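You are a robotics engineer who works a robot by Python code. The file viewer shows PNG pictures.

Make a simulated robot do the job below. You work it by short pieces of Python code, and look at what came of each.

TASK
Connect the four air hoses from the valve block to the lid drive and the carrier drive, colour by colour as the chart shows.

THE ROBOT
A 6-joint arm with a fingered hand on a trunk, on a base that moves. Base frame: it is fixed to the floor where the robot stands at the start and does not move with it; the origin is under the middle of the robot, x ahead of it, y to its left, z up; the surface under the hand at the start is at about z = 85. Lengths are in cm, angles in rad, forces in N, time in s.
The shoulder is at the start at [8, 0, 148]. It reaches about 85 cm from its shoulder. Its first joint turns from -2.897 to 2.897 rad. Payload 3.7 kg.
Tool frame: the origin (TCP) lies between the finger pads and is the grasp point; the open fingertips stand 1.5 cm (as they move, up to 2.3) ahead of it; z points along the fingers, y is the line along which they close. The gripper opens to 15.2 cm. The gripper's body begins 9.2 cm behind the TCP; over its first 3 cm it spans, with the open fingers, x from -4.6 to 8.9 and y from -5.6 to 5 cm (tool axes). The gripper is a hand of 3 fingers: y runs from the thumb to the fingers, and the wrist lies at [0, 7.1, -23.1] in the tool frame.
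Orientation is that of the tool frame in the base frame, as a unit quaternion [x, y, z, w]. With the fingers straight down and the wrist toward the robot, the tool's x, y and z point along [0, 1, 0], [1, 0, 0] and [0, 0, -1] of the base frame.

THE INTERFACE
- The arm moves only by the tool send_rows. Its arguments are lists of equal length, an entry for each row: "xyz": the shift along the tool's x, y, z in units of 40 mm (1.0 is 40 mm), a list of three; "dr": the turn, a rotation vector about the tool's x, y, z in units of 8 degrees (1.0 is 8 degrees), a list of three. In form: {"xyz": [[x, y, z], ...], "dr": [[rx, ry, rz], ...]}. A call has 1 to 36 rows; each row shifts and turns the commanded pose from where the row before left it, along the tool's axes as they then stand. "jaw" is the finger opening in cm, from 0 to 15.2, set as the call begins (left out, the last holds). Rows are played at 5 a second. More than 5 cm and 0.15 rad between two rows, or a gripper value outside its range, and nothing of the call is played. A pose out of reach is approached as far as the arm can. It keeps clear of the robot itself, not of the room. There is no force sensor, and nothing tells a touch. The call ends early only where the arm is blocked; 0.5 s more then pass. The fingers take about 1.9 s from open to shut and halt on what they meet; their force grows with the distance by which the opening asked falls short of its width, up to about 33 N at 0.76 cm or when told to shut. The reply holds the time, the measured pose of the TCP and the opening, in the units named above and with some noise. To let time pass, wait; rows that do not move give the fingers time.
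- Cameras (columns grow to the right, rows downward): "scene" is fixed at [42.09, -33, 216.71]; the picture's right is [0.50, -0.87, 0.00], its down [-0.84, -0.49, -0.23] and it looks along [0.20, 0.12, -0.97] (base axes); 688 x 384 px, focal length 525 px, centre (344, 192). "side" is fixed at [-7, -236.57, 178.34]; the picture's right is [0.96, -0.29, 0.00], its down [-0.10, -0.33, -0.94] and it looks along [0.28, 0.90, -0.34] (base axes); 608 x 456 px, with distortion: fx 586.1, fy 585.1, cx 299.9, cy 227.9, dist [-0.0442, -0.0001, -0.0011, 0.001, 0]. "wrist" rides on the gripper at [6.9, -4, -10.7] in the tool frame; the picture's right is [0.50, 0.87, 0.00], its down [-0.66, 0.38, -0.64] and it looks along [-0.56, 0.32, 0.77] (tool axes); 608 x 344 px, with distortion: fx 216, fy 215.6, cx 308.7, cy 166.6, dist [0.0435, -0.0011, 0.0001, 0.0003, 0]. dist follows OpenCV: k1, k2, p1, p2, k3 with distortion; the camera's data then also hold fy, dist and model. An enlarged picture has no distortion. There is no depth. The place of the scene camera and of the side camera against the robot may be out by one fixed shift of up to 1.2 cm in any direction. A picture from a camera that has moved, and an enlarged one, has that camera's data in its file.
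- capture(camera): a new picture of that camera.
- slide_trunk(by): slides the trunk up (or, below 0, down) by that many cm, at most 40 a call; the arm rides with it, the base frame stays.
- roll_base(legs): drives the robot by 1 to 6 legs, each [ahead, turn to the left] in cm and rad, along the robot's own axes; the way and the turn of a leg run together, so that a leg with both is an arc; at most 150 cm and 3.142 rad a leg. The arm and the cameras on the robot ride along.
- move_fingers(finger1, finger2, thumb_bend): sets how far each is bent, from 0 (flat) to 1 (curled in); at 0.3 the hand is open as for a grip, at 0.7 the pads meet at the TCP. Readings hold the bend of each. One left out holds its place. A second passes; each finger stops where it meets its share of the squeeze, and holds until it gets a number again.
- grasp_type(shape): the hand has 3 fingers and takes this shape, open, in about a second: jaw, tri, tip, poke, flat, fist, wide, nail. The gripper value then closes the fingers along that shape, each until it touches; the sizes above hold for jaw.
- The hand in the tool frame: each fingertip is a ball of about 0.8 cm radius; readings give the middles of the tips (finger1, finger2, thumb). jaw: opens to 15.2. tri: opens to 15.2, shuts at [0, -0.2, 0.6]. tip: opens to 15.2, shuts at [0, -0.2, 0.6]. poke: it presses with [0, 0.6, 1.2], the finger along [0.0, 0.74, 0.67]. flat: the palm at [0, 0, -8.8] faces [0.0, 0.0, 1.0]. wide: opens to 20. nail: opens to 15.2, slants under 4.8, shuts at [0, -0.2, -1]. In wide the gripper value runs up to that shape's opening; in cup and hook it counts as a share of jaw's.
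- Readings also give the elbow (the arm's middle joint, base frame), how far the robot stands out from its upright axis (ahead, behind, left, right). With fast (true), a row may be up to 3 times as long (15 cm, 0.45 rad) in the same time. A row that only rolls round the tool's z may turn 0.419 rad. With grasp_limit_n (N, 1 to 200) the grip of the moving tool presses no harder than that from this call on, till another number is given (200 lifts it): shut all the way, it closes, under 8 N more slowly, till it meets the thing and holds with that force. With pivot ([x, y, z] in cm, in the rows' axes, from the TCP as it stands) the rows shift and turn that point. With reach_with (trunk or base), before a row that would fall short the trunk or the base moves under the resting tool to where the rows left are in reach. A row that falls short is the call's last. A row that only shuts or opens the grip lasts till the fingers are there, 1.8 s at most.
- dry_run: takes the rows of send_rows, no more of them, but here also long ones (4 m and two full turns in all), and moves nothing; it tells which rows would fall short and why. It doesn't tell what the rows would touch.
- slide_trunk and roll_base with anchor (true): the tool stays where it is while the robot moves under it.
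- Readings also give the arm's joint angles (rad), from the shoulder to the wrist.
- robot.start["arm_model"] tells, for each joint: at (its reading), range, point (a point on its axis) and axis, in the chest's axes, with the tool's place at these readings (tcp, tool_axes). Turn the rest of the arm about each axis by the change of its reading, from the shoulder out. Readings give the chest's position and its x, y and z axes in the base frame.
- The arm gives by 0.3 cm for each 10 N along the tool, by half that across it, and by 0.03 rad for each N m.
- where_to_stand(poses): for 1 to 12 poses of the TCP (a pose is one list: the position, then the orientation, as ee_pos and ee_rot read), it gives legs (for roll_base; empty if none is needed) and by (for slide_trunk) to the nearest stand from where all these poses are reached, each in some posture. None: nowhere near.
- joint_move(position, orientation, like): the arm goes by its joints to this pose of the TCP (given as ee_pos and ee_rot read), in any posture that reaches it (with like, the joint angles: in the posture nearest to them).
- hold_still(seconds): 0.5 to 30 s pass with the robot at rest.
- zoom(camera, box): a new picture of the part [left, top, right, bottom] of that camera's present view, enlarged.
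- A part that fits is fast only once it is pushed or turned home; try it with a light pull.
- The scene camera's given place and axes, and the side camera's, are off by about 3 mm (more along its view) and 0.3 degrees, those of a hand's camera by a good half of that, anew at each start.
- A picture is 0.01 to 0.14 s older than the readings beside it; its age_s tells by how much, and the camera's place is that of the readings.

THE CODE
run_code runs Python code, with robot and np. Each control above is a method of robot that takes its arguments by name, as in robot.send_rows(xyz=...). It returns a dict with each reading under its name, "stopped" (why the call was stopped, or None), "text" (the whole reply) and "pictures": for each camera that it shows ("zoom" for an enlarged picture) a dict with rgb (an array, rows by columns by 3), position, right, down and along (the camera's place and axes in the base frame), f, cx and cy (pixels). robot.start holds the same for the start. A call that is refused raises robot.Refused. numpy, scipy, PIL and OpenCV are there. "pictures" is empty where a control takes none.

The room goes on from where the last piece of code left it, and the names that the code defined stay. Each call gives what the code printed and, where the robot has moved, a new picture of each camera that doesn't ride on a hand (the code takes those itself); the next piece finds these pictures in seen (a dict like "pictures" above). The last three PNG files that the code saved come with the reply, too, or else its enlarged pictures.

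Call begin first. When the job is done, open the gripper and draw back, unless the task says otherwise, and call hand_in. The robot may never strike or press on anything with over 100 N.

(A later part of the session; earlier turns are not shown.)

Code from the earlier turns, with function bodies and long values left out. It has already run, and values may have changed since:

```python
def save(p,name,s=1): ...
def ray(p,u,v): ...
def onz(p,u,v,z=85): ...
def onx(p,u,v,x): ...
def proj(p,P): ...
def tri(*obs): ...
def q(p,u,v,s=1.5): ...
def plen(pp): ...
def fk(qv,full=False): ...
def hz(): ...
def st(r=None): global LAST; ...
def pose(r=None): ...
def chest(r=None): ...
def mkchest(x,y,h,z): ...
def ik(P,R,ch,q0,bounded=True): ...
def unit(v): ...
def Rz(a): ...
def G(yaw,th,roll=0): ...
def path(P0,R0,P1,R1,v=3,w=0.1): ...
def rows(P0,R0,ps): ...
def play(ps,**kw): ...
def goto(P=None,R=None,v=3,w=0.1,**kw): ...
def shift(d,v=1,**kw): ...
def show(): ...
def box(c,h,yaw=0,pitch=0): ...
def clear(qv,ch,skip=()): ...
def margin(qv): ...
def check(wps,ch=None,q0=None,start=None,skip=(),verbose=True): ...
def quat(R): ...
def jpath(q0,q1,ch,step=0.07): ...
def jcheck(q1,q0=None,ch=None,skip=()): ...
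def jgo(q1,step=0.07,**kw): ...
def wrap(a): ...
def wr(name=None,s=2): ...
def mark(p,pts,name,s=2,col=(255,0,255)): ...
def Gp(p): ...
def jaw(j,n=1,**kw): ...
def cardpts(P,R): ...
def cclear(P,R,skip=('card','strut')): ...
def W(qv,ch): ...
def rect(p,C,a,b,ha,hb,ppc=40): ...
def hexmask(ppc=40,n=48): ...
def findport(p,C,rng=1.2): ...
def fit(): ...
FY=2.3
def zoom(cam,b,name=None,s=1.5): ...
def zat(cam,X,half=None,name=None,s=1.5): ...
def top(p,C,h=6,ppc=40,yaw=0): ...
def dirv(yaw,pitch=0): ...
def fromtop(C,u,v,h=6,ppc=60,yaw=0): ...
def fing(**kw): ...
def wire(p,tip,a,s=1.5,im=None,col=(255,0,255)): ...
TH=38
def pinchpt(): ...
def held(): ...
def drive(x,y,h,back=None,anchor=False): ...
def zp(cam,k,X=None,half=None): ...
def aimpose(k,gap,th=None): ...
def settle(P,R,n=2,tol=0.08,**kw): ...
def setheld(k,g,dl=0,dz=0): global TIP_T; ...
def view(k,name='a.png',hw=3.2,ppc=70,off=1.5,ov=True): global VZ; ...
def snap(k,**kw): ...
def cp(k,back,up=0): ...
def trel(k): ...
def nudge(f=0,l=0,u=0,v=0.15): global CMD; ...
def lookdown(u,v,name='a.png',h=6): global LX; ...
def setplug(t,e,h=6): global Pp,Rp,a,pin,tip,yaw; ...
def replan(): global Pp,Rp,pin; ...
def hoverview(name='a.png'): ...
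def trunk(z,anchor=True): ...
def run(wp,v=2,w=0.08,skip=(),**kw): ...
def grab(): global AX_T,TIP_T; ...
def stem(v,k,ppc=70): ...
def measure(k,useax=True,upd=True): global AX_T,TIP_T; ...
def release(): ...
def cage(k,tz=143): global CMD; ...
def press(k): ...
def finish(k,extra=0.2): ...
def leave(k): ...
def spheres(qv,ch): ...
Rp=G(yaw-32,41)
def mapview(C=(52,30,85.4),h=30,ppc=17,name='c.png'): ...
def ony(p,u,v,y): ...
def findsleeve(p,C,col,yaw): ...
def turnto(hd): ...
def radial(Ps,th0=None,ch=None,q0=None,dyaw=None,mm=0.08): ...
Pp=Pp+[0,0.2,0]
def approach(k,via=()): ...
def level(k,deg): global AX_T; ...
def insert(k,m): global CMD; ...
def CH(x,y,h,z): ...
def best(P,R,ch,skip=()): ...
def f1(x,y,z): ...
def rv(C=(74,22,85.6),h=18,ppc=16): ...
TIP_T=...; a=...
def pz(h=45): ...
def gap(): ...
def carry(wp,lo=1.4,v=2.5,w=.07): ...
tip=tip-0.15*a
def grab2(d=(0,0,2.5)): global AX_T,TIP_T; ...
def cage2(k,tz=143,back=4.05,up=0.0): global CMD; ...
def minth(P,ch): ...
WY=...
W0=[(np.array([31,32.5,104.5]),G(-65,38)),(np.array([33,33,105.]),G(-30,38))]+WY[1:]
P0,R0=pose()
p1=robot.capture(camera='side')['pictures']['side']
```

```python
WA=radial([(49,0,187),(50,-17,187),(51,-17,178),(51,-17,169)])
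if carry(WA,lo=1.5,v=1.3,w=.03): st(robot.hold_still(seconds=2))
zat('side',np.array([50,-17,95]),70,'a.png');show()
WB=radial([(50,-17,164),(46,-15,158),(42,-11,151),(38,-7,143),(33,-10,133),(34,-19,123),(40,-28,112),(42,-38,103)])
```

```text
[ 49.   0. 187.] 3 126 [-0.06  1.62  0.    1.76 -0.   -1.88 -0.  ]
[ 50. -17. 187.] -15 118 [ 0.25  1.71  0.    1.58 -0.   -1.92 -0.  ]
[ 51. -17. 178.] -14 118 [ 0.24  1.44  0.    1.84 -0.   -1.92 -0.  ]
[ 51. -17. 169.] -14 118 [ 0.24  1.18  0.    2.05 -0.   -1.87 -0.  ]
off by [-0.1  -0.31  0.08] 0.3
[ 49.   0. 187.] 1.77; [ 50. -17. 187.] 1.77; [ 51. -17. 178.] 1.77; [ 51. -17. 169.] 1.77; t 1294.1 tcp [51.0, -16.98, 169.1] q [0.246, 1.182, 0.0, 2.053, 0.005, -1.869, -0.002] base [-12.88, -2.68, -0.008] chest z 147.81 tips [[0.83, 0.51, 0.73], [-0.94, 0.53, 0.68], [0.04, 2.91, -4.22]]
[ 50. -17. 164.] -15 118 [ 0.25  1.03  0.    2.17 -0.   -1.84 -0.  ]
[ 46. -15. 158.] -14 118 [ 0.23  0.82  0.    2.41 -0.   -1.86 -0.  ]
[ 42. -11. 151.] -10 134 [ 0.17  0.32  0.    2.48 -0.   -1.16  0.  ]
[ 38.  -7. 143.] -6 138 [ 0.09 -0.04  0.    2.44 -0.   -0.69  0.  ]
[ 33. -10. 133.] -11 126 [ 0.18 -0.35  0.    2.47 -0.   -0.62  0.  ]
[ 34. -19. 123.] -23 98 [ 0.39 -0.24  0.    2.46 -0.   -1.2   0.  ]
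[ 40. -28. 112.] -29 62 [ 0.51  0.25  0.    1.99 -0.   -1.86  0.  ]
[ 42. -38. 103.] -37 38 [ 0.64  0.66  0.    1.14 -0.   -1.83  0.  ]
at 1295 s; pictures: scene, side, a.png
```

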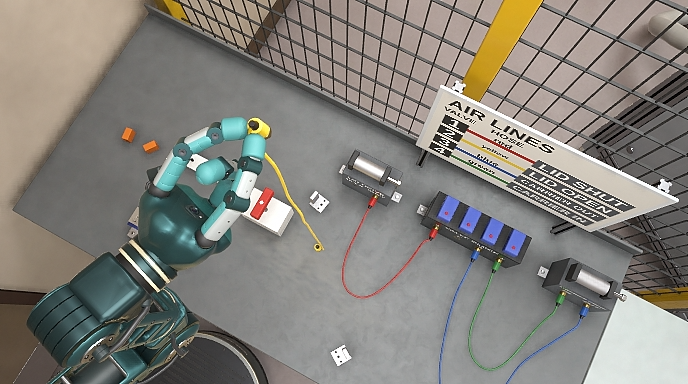

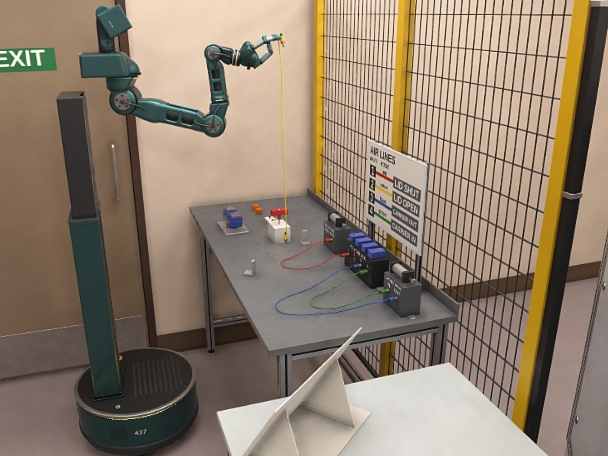

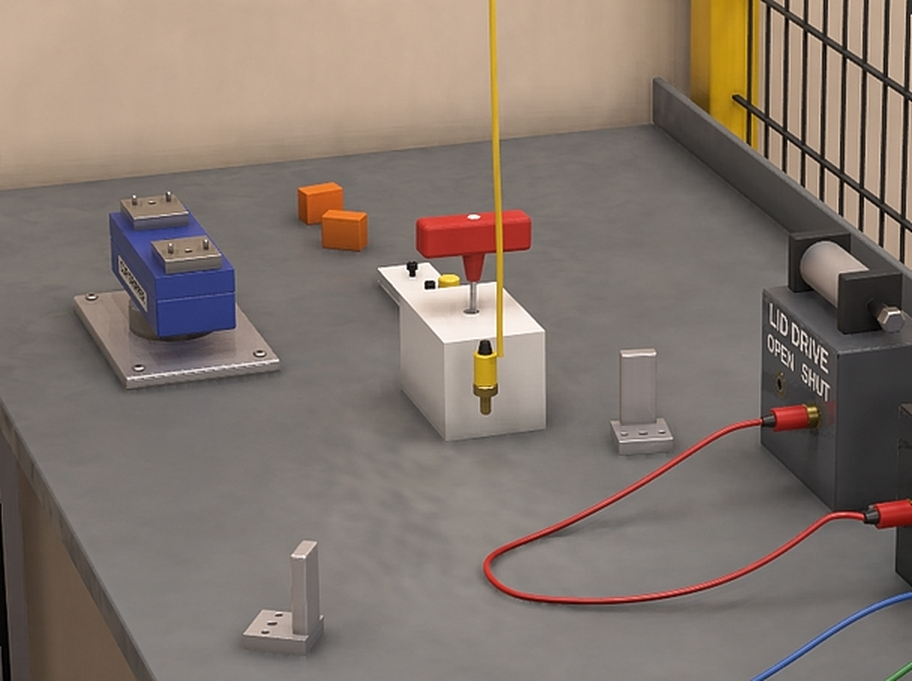

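```python
if carry(WB[:4],lo=1.5,v=1.4,w=.06):
    zat('side',np.array([45,-17,92]),70,'b.png')
    carry(WB[4:],lo=1.5,v=1.6,w=.07)
zat('side',np.array([45,-25,92]),70,'a.png');show()
```

```text
off by [-0.08 -0.21 -0.21] 0.2
[ 50. -17. 164.] 1.77; off by [0.05 0.31 0.14] 0.4
[ 46. -15. 158.] 1.77; [ 42. -11. 151.] 1.77; [ 38.  -7. 143.] 1.77; [ 33. -10. 133.] 1.77; [ 34. -19. 123.] 1.77; [ 40. -28. 112.] 1.77; off by [-0.15 -0.15  0.24] 0.2
[ 42. -38. 103.] 1.77; t 1315.3 tcp [41.85, -38.15, 103.24] q [0.642, 0.661, 0.0, 1.147, 0.0, -1.841, -0.007] base [-12.88, -2.68, -0.008] chest z 147.78 tips [[0.83, 0.51, 0.73], [-0.94, 0.53, 0.68], [0.01, 2.87, -4.22]]
at 1316 s; pictures: scene, side, b.png, a.png
```

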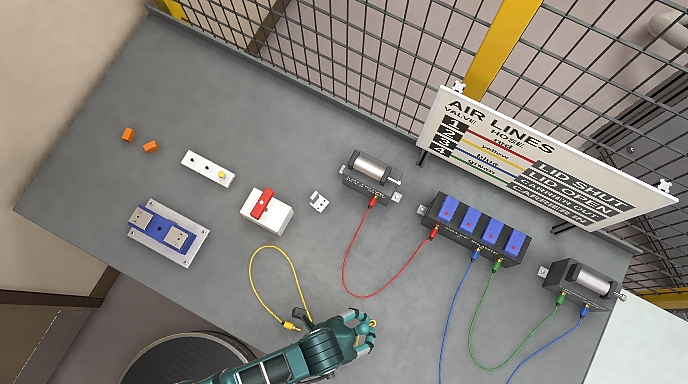

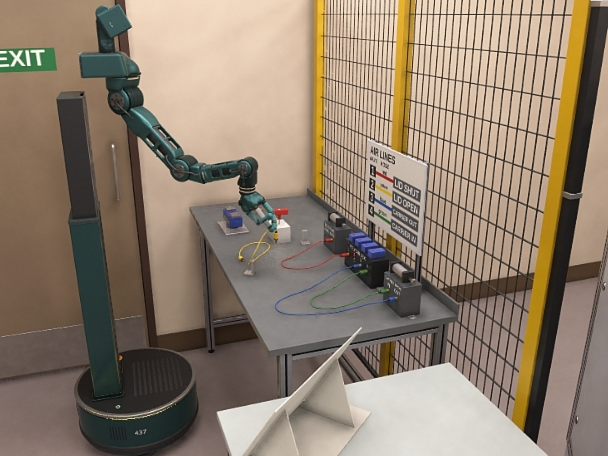

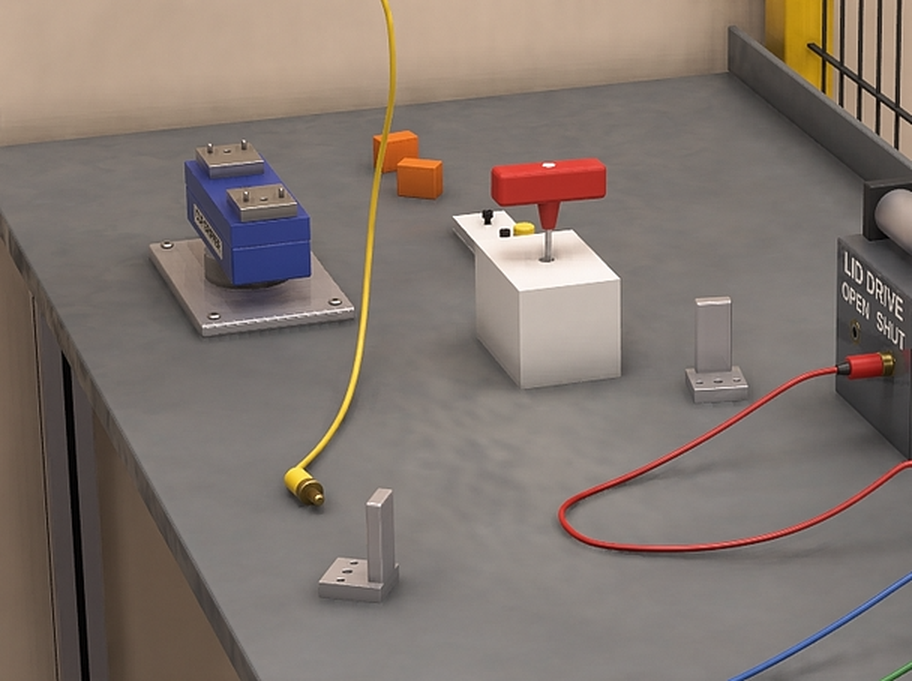

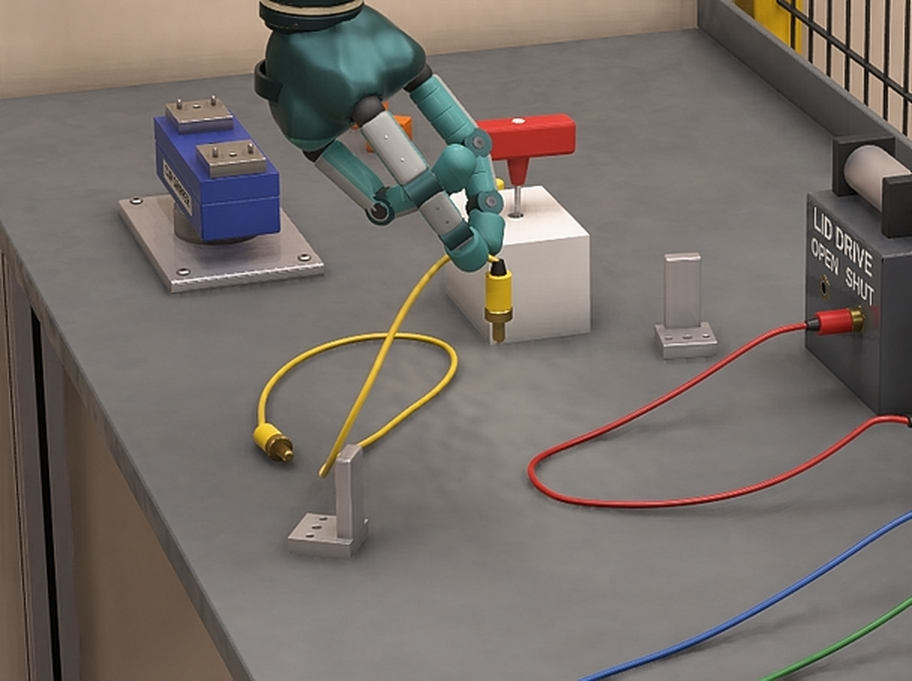

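```python
WC=radial([(44,-30,110),(48,-22,108)])+[(np.array([55,-19.5,101.]),G(-5,40))]
if carry(WC,lo=1.5,v=1.4,w=.06):
    trunk(137);show()
    mapview((46,-20,85.4),h=22,ppc=18);zat('side',np.array([48,-20,92]),70,'a.png')
```

```text
[ 44. -30. 110.] -29 54 [ 0.5   0.43  0.    1.7  -0.   -1.89 -0.  ]
[ 48. -22. 108.] -20 50 [ 0.34  0.47  0.    1.6  -0.   -1.89 -0.  ]
[ 44. -30. 110.] 1.77; [ 48. -22. 108.] 1.77; off by [ 0.26 -0.12  0.18] 0.5
[ 55. -20. 101.] 1.77; trunk None 137.27
t 1324.6 tcp [55.08, -19.59, 101.25] q [0.304, 0.824, 0.0, 1.136, 0.009, -1.953, -0.223] base [-12.88, -2.68, -0.008] chest z 137.27 tips [[0.83, 0.51, 0.73], [-0.94, 0.53, 0.68], [0.0, 3.03, -4.0]]
at 1326 s; pictures: scene, side, c.png, a.png
```

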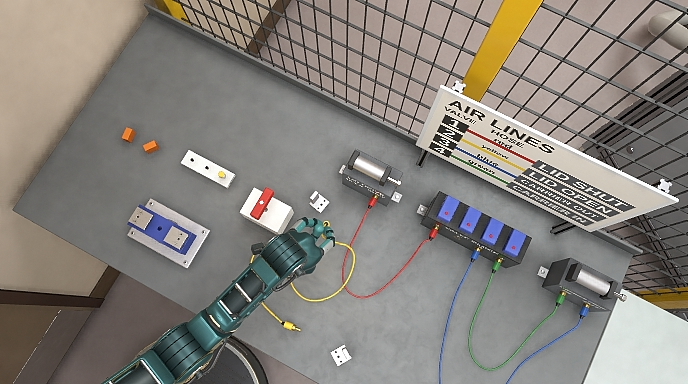

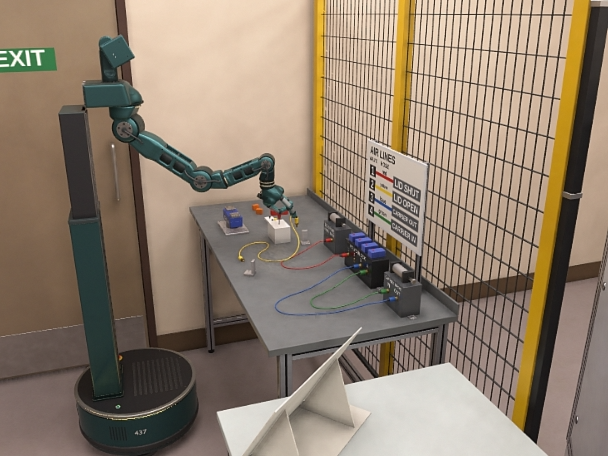

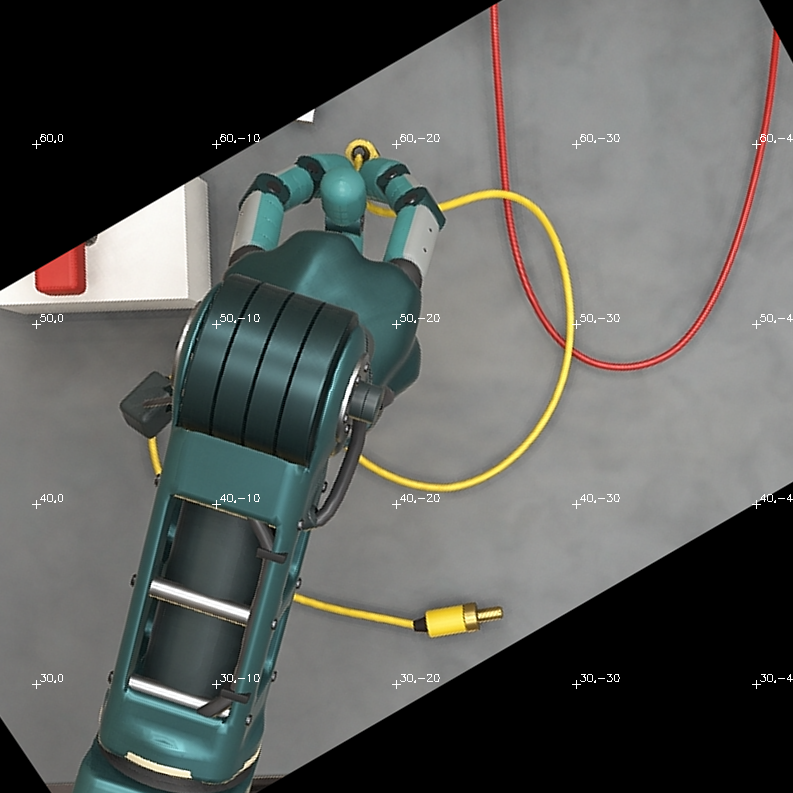

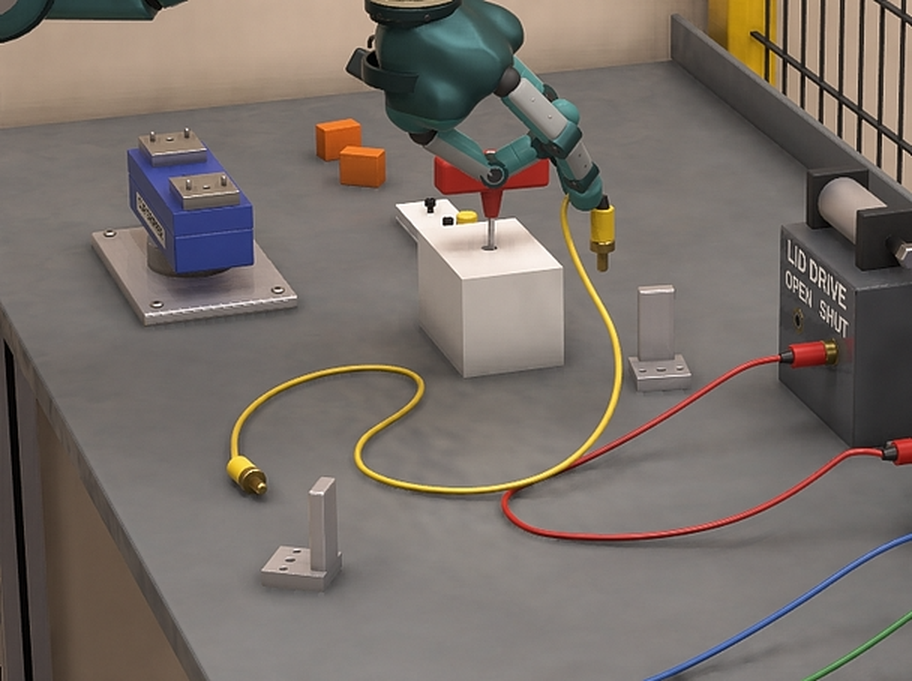

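```python
R=G(8,38)
trunk(133,anchor=False);st()
if run([((56,-19,93),R),((55.5,-19,91.5),R),((54,-19,89.3),R),((51.5,-19.2,87.4),R),((50,-19.3,86.6),R)],v=0.8,skip=('table',)):
    ims=[rv((48,-21,85.6),16,18)]
    fing(finger1=0.6,finger2=0.6);P0,R0=pose();goto(P0+[-1,0,4],R0,v=1.5);trunk(148,anchor=False)
    run([((45,-2,122),G(0,74))],v=3.5,w=.1)
    ims.append(rv((48,-21,85.6),16,18));save(np.hstack(ims),'a.png')
show()
```

```text
trunk None 132.73
[ 56. -19.  93.] err 0.0 clear (4.6, 'br2', 23) margin 0.12 q [ 0.32  0.9   0.    0.86 -0.02 -1.79 -0.47]
[ 55.5 -19.   91.5] err 0.0 clear (4.6, 'br2', 23) margin 0.25 q [ 0.32  0.87  0.    0.86 -0.02 -1.76 -0.47]
[ 54.  -19.   89.3] err 0.0 clear (5.9, 'br2', 23) margin 0.26 q [ 0.33  0.8   0.    0.92 -0.02 -1.75 -0.48]
[ 51.5 -19.2  87.4] err 0.0 clear (6.2, 'key', 26) margin 0.23 q [ 0.35  0.7   0.    1.05 -0.02 -1.77 -0.5 ]
[ 50.  -19.3  86.6] err 0.0 clear (6.8, 'key', 26) margin 0.21 q [ 0.36  0.64  0.    1.12 -0.02 -1.79 -0.51]
bend [0.6, 0.6, 1.0] [[2.35, 1.4, 0.66], [-2.29, 1.32, 0.59], [-0.03, 2.92, -4.01]]
trunk None 147.97
[ 45.  -2. 122.] err 0.52 clear (12.6, 'key2', 23) margin 0.0 q [-0.03  0.25  0.    2.28 -0.01 -1.94  0.01]
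NOT RUN
t 1344.0 tcp [48.99, -19.2, 105.76] q [0.367, 0.632, 0.0, 1.293, -0.016, -1.957, -0.518] base [-12.88, -2.68, -0.008] chest z 147.97 tips [[2.35, 1.4, 0.66], [-2.29, 1.32, 0.59], [-0.03, 2.92, -4.01]]
at 1345 s; pictures: scene, side, a.png
```

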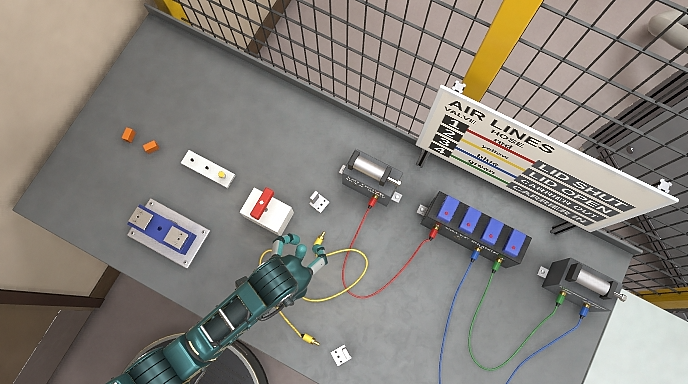

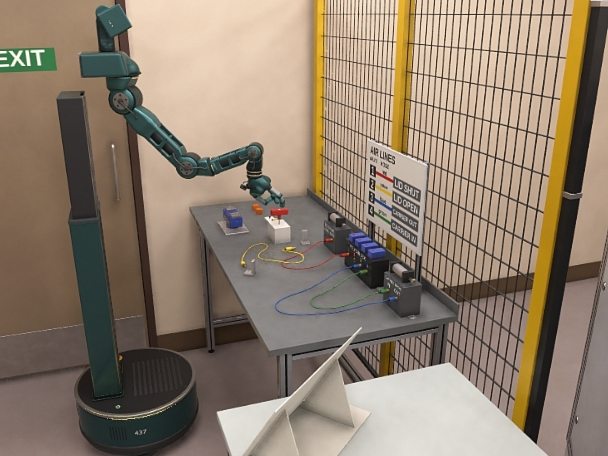

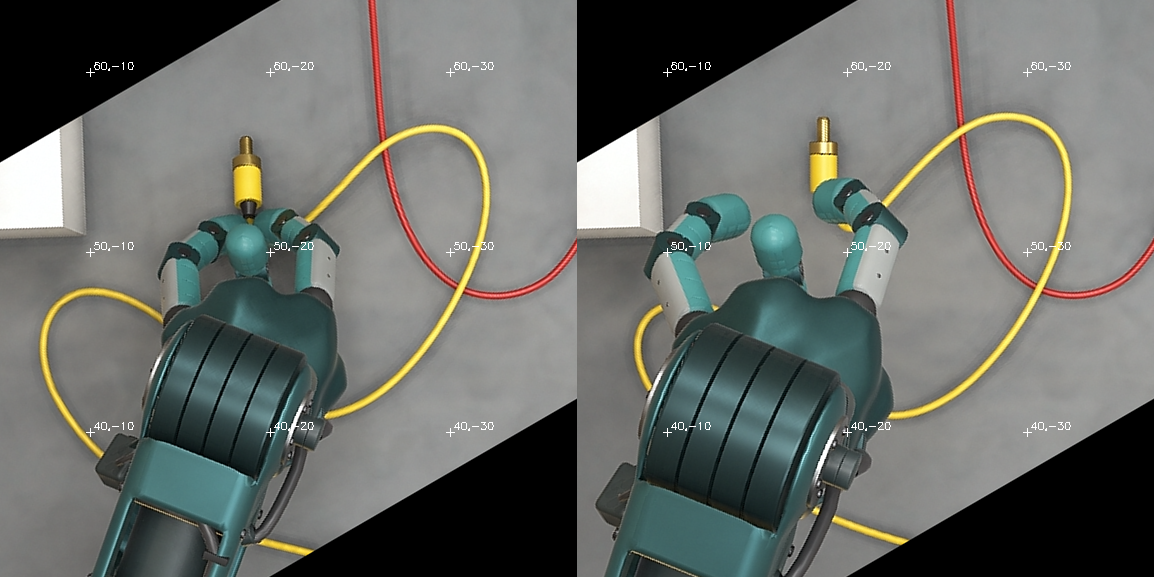

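```python
ims=[rv((35,-28,85.6),12,22)];st(robot.hold_still(seconds=1));ims.append(rv((35,-28,85.6),12,22));save(np.hstack(ims),'b.png')
lookdown(307,339)
```

```text
[ 33.09 -28.31  85.75]
at 1349 s; pictures: scene, side, b.png, a.png
```

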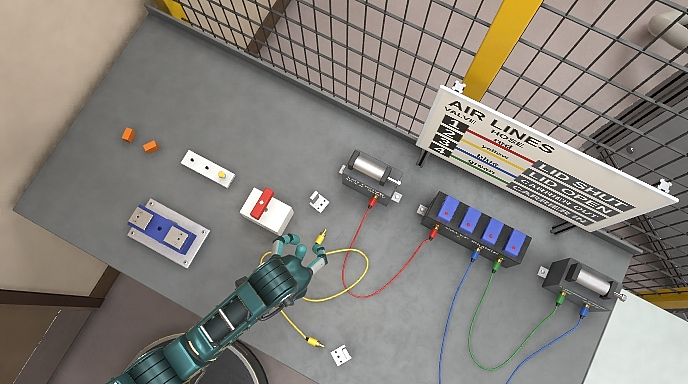

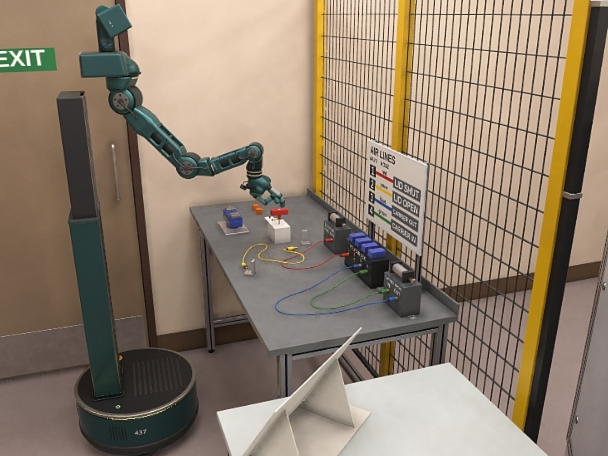

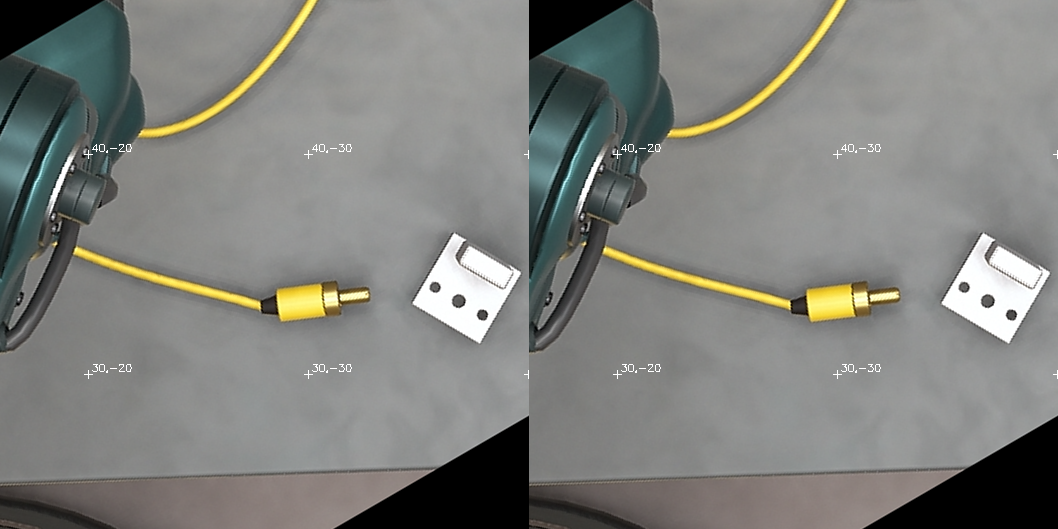

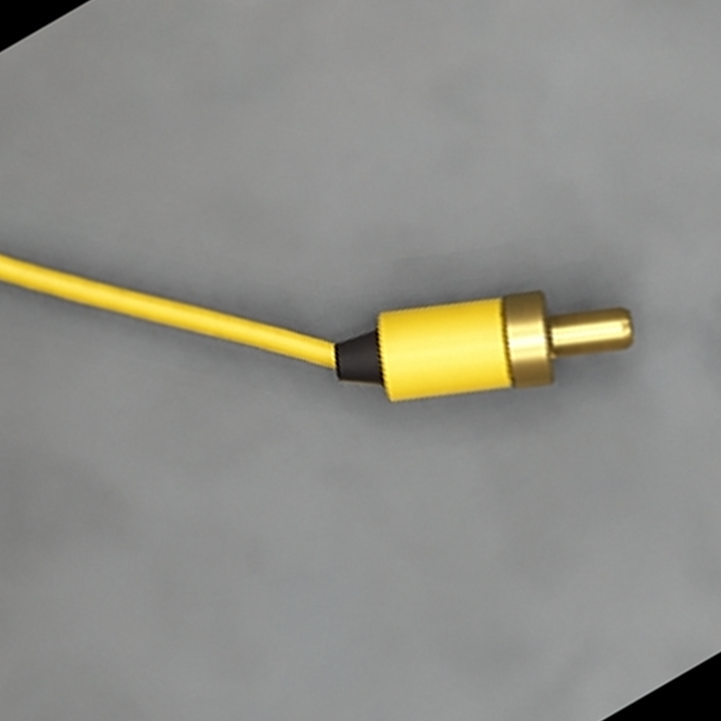

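```python
setplug((633,327),(338,363));tip=tip-0.1*a;replan()
if run([((40,-22,102),G(-35,40)),(Pp+[0,2,9],Rp),(Pp+[0,0,2.3],Rp)],v=3,w=.12,skip=('table',)): hoverview()
check([(Pp,Rp)],skip=('table',));show()
```

```text
tip [ 33.64 -32.86  85.75] yaw -83.0 len 4.95
[ 40. -22. 102.] err 0.02 clear (13.7, 'key2', 23) margin 0.0 q [ 0.35  0.33  0.    1.66 -0.   -1.99  0.25]
[ 33.11 -26.54  94.76] err 0.0 clear (7.1, 'br1', 24) margin 0.05 q [ 0.39  0.3   0.    1.43  0.03 -1.75  1.06]
[ 33.11 -28.54  88.06] err 0.0 clear (3.6, 'br1', 24) margin 0.34 q [ 0.43  0.36  0.    1.09  0.03 -1.47  1.01]
[ 33.11 -28.54  85.76] err 0.0 clear (3.6, 'br1', 24) margin 0.65 q [ 0.43  0.39  0.    0.96  0.03 -1.36  1.  ]
t 1354.5 tcp [33.23, -28.49, 88.09] q [0.429, 0.356, 0.0, 1.094, 0.026, -1.463, 1.007] base [-12.88, -2.68, -0.008] chest z 147.98 tips [[2.35, 1.4, 0.66], [-2.29, 1.32, 0.59], [-0.03, 2.92, -4.01]]
at 1354 s; pictures: scene, side, a.png
```

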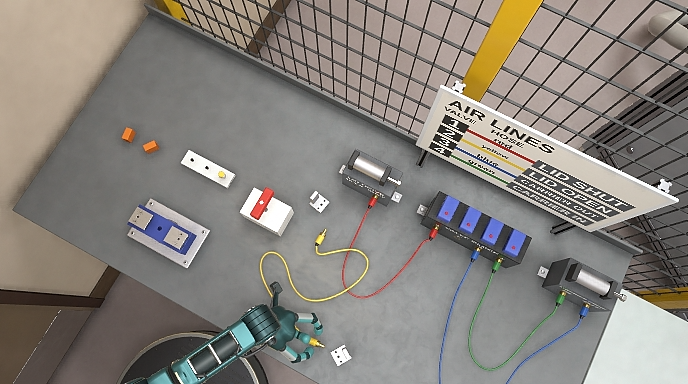

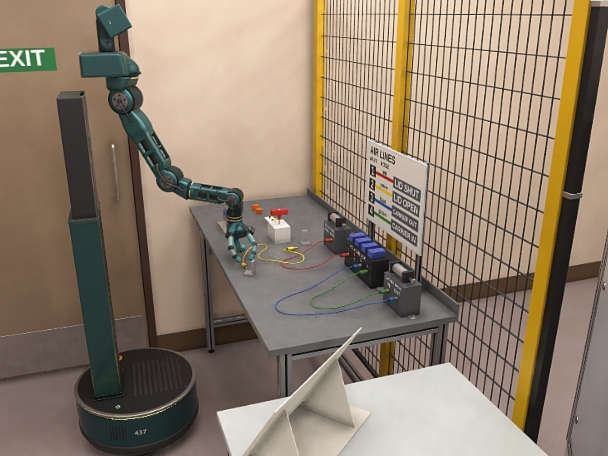

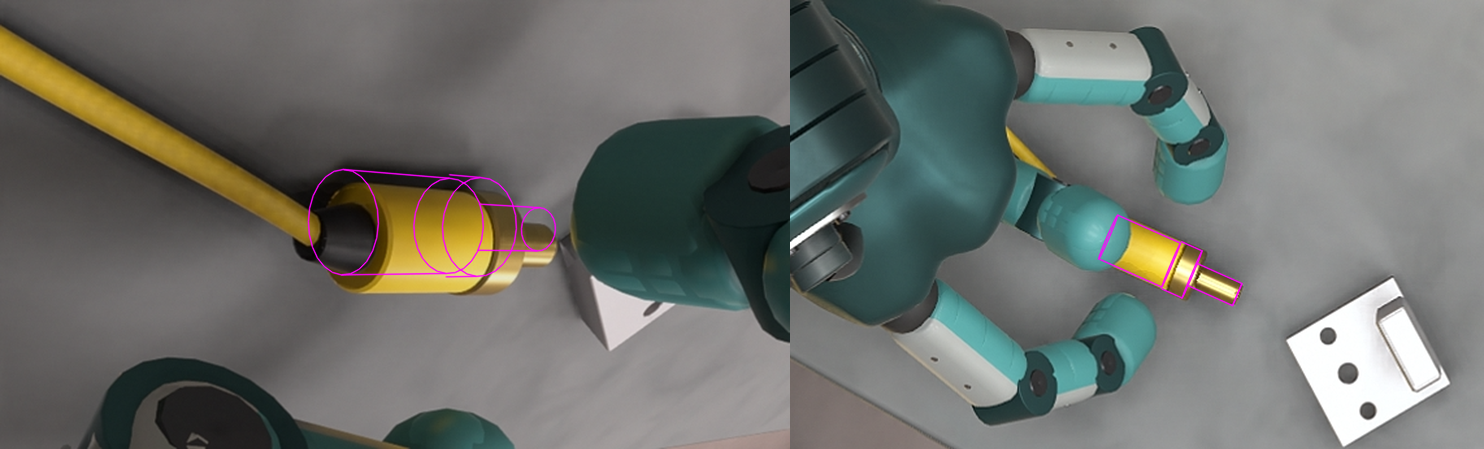

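```python
tip=tip+0.13*np.array([a[1],-a[0],0]);replan()
grab2((1,1.5,2.5))
if gap()>2.4:
    ok=carry([(np.array([38,-27,93.]),G(-75,38)),(np.array([42,-36,96.]),G(-50,38))],lo=2.2,v=1.6)
    if ok:
        trunk(138)
        R=G(-20,38)
        if carry([(np.array([46,-43,92.]),G(-30,38)),(np.array([50,-45,89.]),R)],lo=2.2,v=1.6):
            P0,R0=pose();T=P0+R0@TIP_T;print('tip z',T[2])
            run([(np.array([50,-45,86.05]),R)],v=.8,skip=('table',))
            fing(finger1=0.6,finger2=0.6);P0,R0=pose();goto(P0+[-1,0,4],R0,v=1.5);trunk(148,anchor=False)
show()
```

```text
bend [0.65, 0.64, 1.0] [[1.25, 0.72, 1.1], [-1.33, 0.77, 1.15], [-0.03, 2.92, -4.01]]
pinch [ 33.34 -29.89  85.83] want [ 33.09 -29.5   85.75]
[[1.25, 0.72, 1.1], [-1.33, 0.77, 1.15]]
[ 38. -27.  93.] 2.58; [ 42. -36.  96.] 2.58; trunk None 138.25
[ 46. -43.  92.] err 0.31 clear (4.3, 'br1', 31) margin 0.18 q [ 0.69  1.07  0.    0.23 -0.01 -1.33 -0.17]
[ 50. -45.  89.] err 4.63 clear (3.8, 'br1', 31) margin 0.2 q [ 0.69  1.02  0.    0.23 -0.02 -1.15 -0.31]
NOT RUN
t 1365.4 tcp [42.04, -36.15, 96.19] q [0.567, 0.649, 0.0, 1.269, 0.005, -1.948, 0.304] base [-12.88, -2.68, -0.008] chest z 138.25 tips [[1.25, 0.72, 1.1], [-1.33, 0.77, 1.15], [-0.03, 2.92, -4.01]]
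at 1365 s; pictures: scene, side
```

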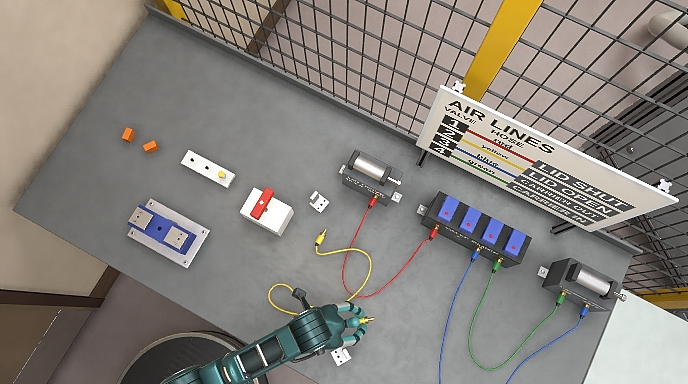

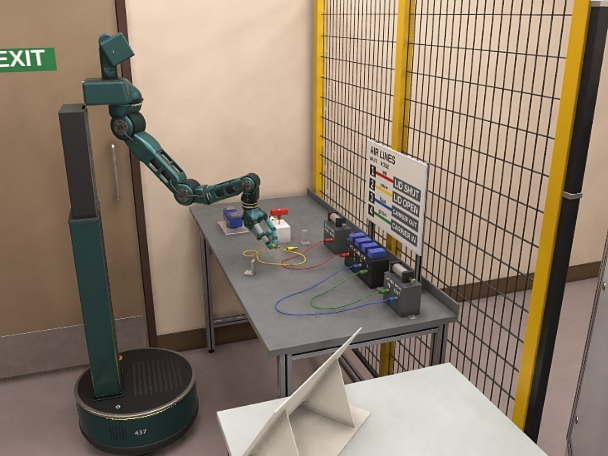

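```python
trunk(144)
P0,R0=pose();goto(P0+[2,-3,0],G(-42,38),v=1.2)
r=st(robot.roll_base(legs=[[11,0]],anchor=True));print(r['stopped']);show()
R=G(-15,38)
if carry([(np.array([48,-43,94.]),G(-30,38))],lo=2.2,v=1.6):
    trunk(139)
    if carry([(np.array([51,-45,89.]),R)],lo=2.2,v=1.4):
        run([(np.array([51,-45,86.05]),R)],v=.8,skip=('table',))
        fing(finger1=0.6,finger2=0.6);P0,R0=pose();goto(P0+[-1,0,4],R0,v=1.5);trunk(148,anchor=False)
show()
```

```text
trunk None 143.61
None
t 1370.8 tcp [44.03, -39.04, 96.2] q [0.768, 0.449, 0.0, 1.426, 0.003, -1.911, -0.044] base [-1.91, -2.24, -0.005] chest z 143.6 tips [[1.25, 0.72, 1.1], [-1.33, 0.77, 1.15], [-0.03, 2.92, -4.01]]
[ 48. -43.  94.] 2.58; trunk None 139.22
[ 51. -45.  89.] err 0.16 clear (3.0, 'table', 24) margin 0.2 q [ 0.82  1.    0.    0.23 -0.02 -1.25 -0.56]
NOT RUN
t 1373.6 tcp [48.05, -43.0, 94.05] q [0.799, 0.654, 0.0, 1.141, -0.009, -1.829, -0.281] base [-1.93, -2.24, -0.005] chest z 139.22 tips [[1.25, 0.72, 1.1], [-1.33, 0.77, 1.15], [-0.03, 2.92, -4.01]]
at 1374 s; pictures: scene, side
```

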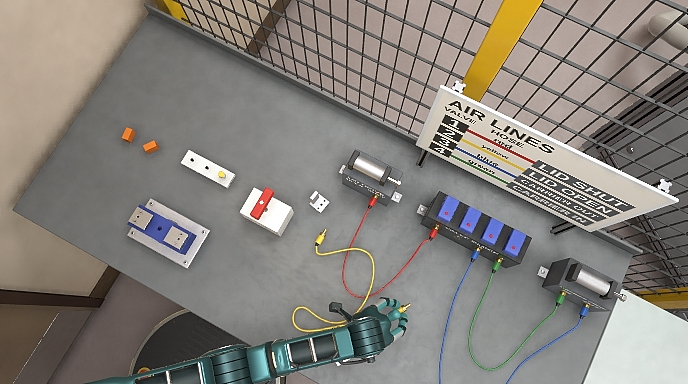

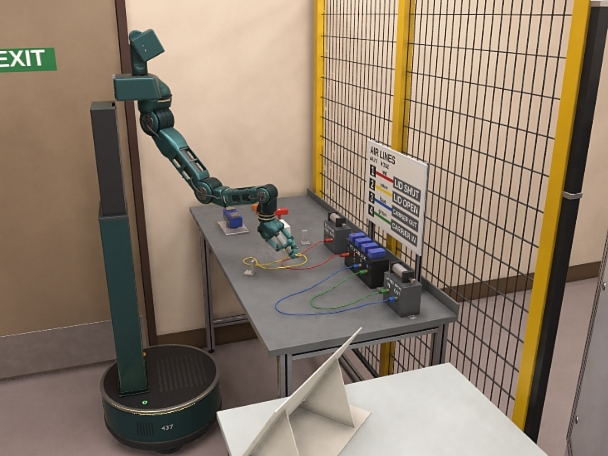

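```python
trunk(142);turnto(-74);print(gap())
r=st(robot.roll_base(legs=[[18,0]],anchor=True));print(r['stopped']);show()
if not r['stopped'] and carry([(np.array([56,-46,93.]),G(-5,38))],lo=2.2,v=1.5):
    trunk(146)
    r=st(robot.roll_base(legs=[[19,0]],anchor=True));print(r['stopped']);show()
    trunk(148);turnto(0);show()
```

```text
trunk None 141.73
None [-1.92, -2.46, -1.278]
2.5
None
t 1390.3 tcp [48.23, -42.58, 94.07] q [-0.99, 0.246, 0.0, 1.73, 0.01, -2.011, 0.229] base [3.03, -19.81, -1.286] chest z 141.88 tips [[1.2, 0.75, 1.08], [-1.3, 0.69, 1.03], [-0.03, 2.92, -4.01]]
[ 56. -46.  93.] 2.5; trunk None 145.54
None
t 1398.4 tcp [55.89, -46.18, 92.93] q [-1.299, 0.208, 0.0, 1.588, 0.005, -1.833, 0.103] base [8.25, -38.13, -1.289] chest z 145.53 tips [[1.2, 0.75, 1.08], [-1.3, 0.69, 1.03], [-0.03, 2.92, -4.01]]
trunk None 147.7
None [8.25, -38.43, 0.007]
t 1410.3 tcp [55.83, -46.13, 92.79] q [0.232, 0.058, 0.0, 1.705, -0.005, -1.798, -0.145] base [8.25, -38.43, 0.007] chest z 147.69 tips [[1.2, 0.75, 1.08], [-1.3, 0.69, 1.03], [-0.03, 2.92, -4.01]]
at 1410 s; pictures: scene, side
```

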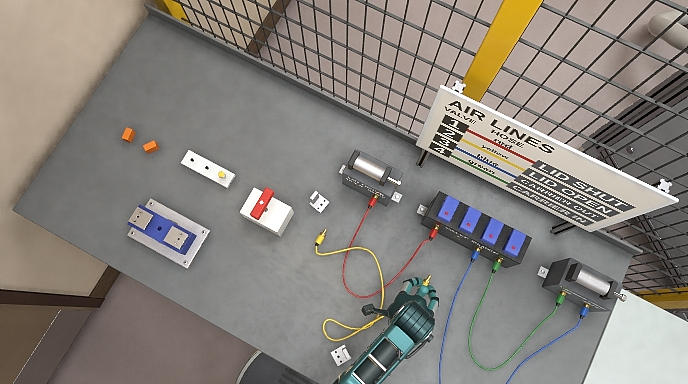

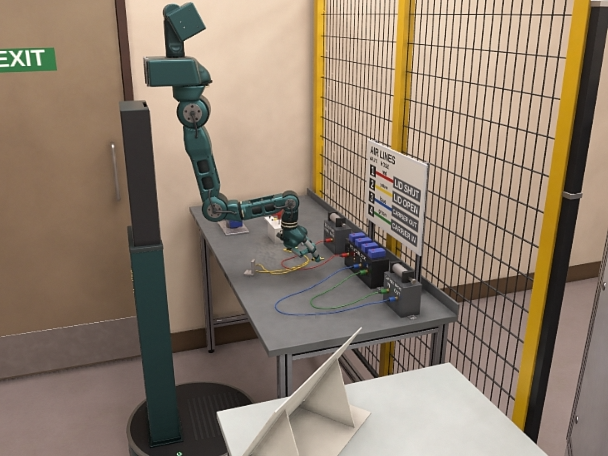

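```python
k='V2'
m=approach(k,via=[(np.array([60,-48,91.5]),G(FY,TH))]);print(m)
```

```text
[ 60.  -48.   91.5] err 0.0 clear (5.5, 'table', 23) margin 0.25 q [ 0.29  0.2   0.    1.48 -0.01 -1.7  -0.33]
[ 65.59 -47.99  91.03] err 0.0 clear (4.7, 'valve', 23) margin 0.35 q [ 0.25  0.37  0.    1.2  -0.01 -1.59 -0.28]
[[1.2, 0.75, 1.08], [-1.3, 0.69, 1.03]]
side len 0.87 slope -1.4; scene len 1.0 slope 0.0; tip [-1.66  0.19 -0.18] [0.01, 0.01] yaw,pitch [0.15 1.39]
side len 0.81 slope -0.9; scene len 1.0 slope -0.1; tip [-1.05  0.01 -0.01] [0.02, 0.02] yaw,pitch [0.19 0.83]
[-1.05  0.01 -0.01]
at 1416 s; pictures: scene, side, b.png, a.png
```

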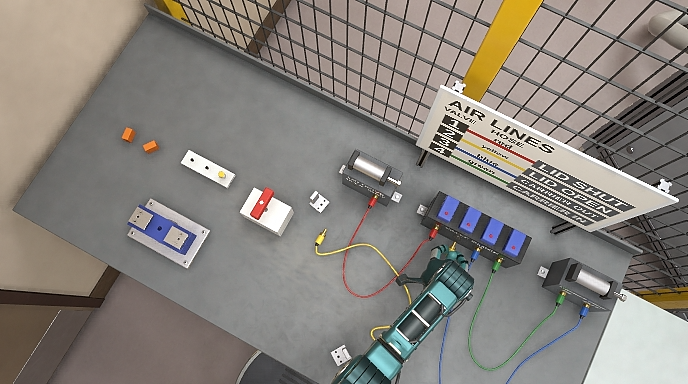

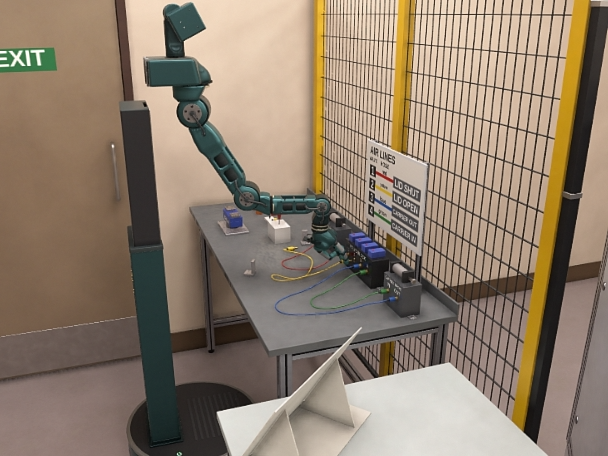

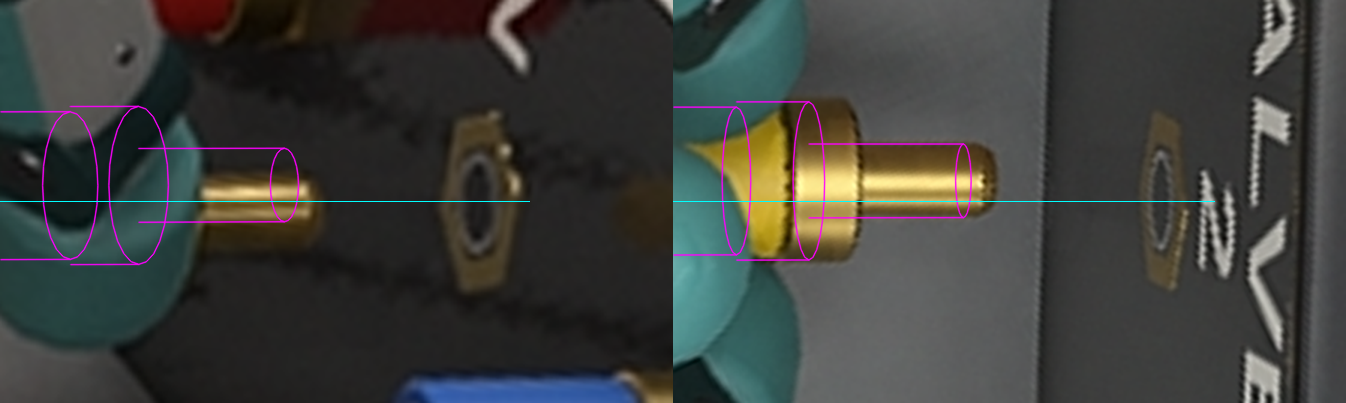

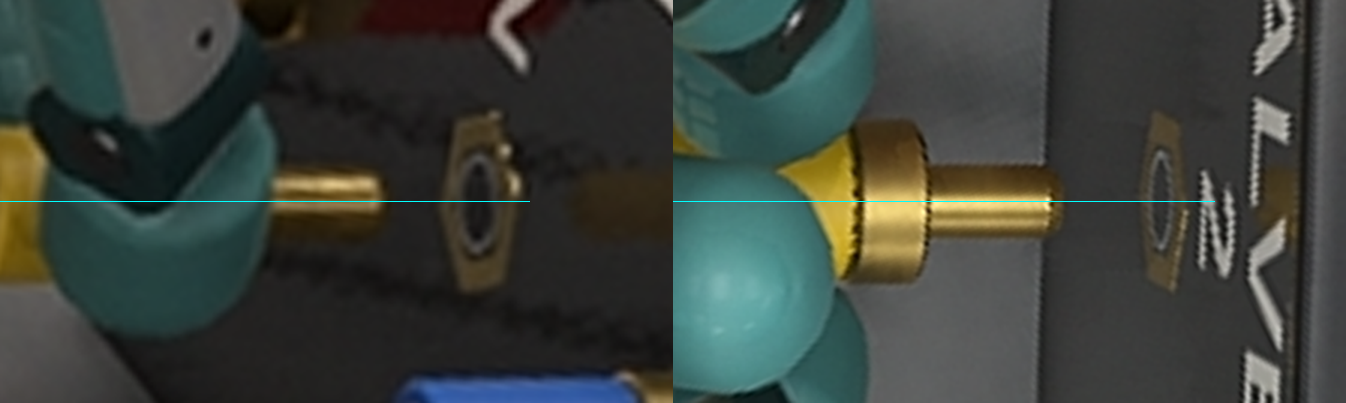

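```python
insert(k,m*[1,.5,.7]);print(LAST['fingertips'][:2])
nudge(0.65,0,0.06);save(snap(k,off=1.9),'b.png',0.9);print(LAST['fingertips'][:2])
```

```text
give [-0.03 -0.2   0.12] force~ [  0. -13.   5.]
give [ 0.12 -0.11  0.05] force~ [ 7. -7.  4.]
[[1.2, 0.75, 1.08], [-1.3, 0.69, 1.03]]
give [ 0.22 -0.06  0.04] force~ [13. -4.  5.]
[[1.2, 0.75, 1.08], [-1.3, 0.69, 1.03]]
at 1421 s; pictures: scene, side, a.png, b.png
```

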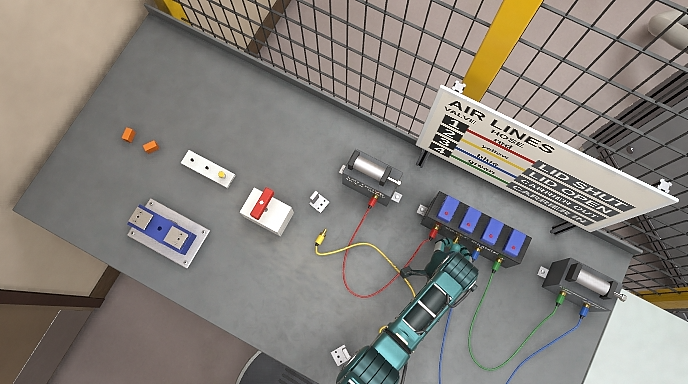

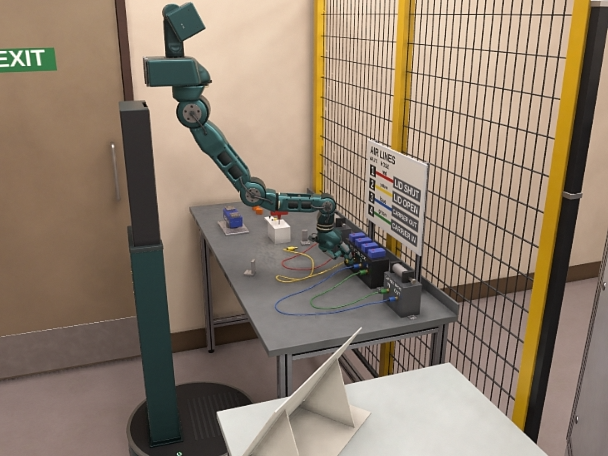

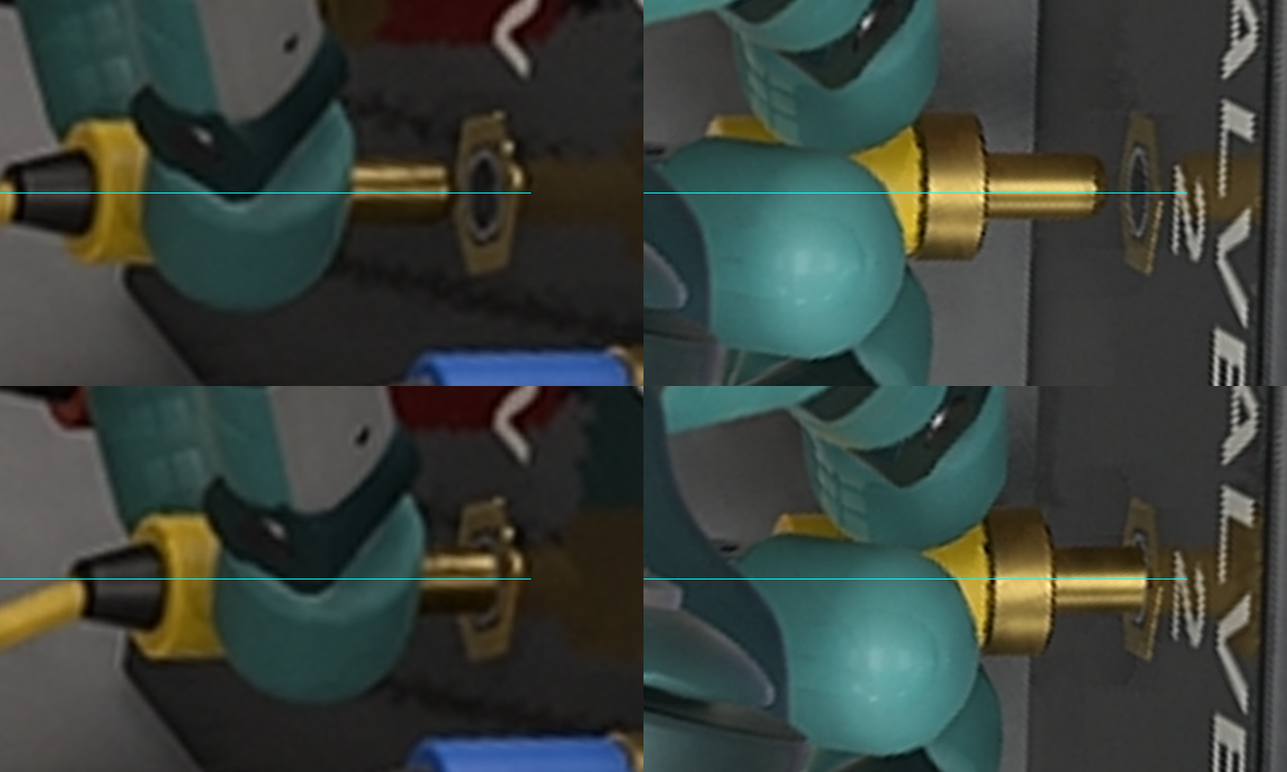

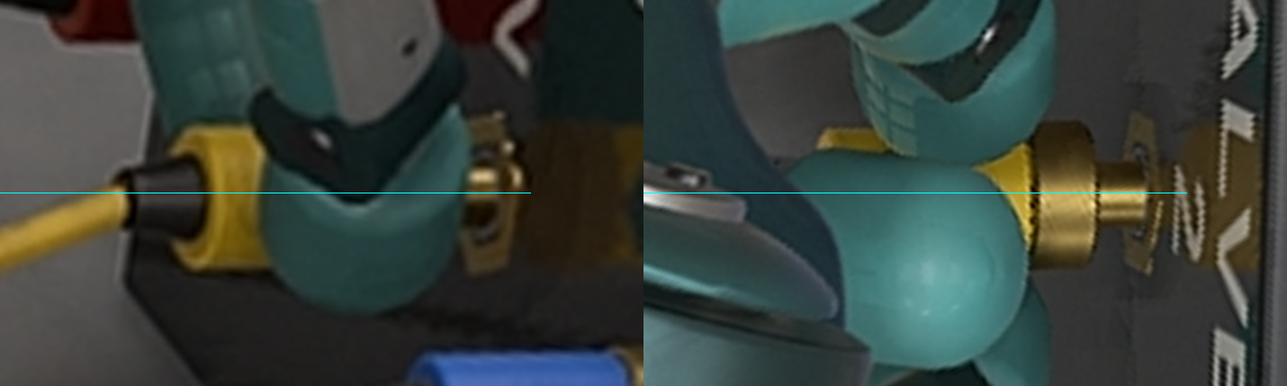

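```python
nudge(-0.2,v=.2);release();save(snap(k,hw=5,off=3.5,ppc=45),'b.png')
cage2(k,back=4.0,up=0.03)
```

```text
give [ 0.03 -0.06  0.08] force~ [ 3. -4.  4.]
bend [0.6, 0.6, 0.99] [[2.34, 1.45, 0.76], [-2.29, 1.31, 0.62], [-0.03, 2.92, -4.01]]
[ 63.18 -48.16  97.62] err 0.0 clear (5.0, 'valve', 23) margin 0.22 q [ 0.61  0.05  0.    1.28  1.18 -1.24 -0.43]
trunk None 143.04
[ 67.07 -48.    94.62] err 0.0 clear (3.5, 'valve', 23) margin 0.75 q [ 0.53  0.14  0.    1.24  1.17 -1.19 -0.36]
[ 67.17 -48.    90.65] err 0.0 clear (2.1, 'table', 28) margin 0.86 q [ 0.53  0.2   0.    0.99  1.25 -1.12 -0.55]
[[-3.56 -0.14  2.71]
 [-4.2  -2.6  -1.42]
 [-4.21  2.1  -1.33]]
[-4.15 -0.12 -0.06] [0.7, 0.69, 0.69]
give [ 0.69 -0.1  -0.09] force~ [23. -7. -3.]
[-4.06 -0.08  0.02]
at 1441 s; pictures: scene, side, b.png, a.png
```

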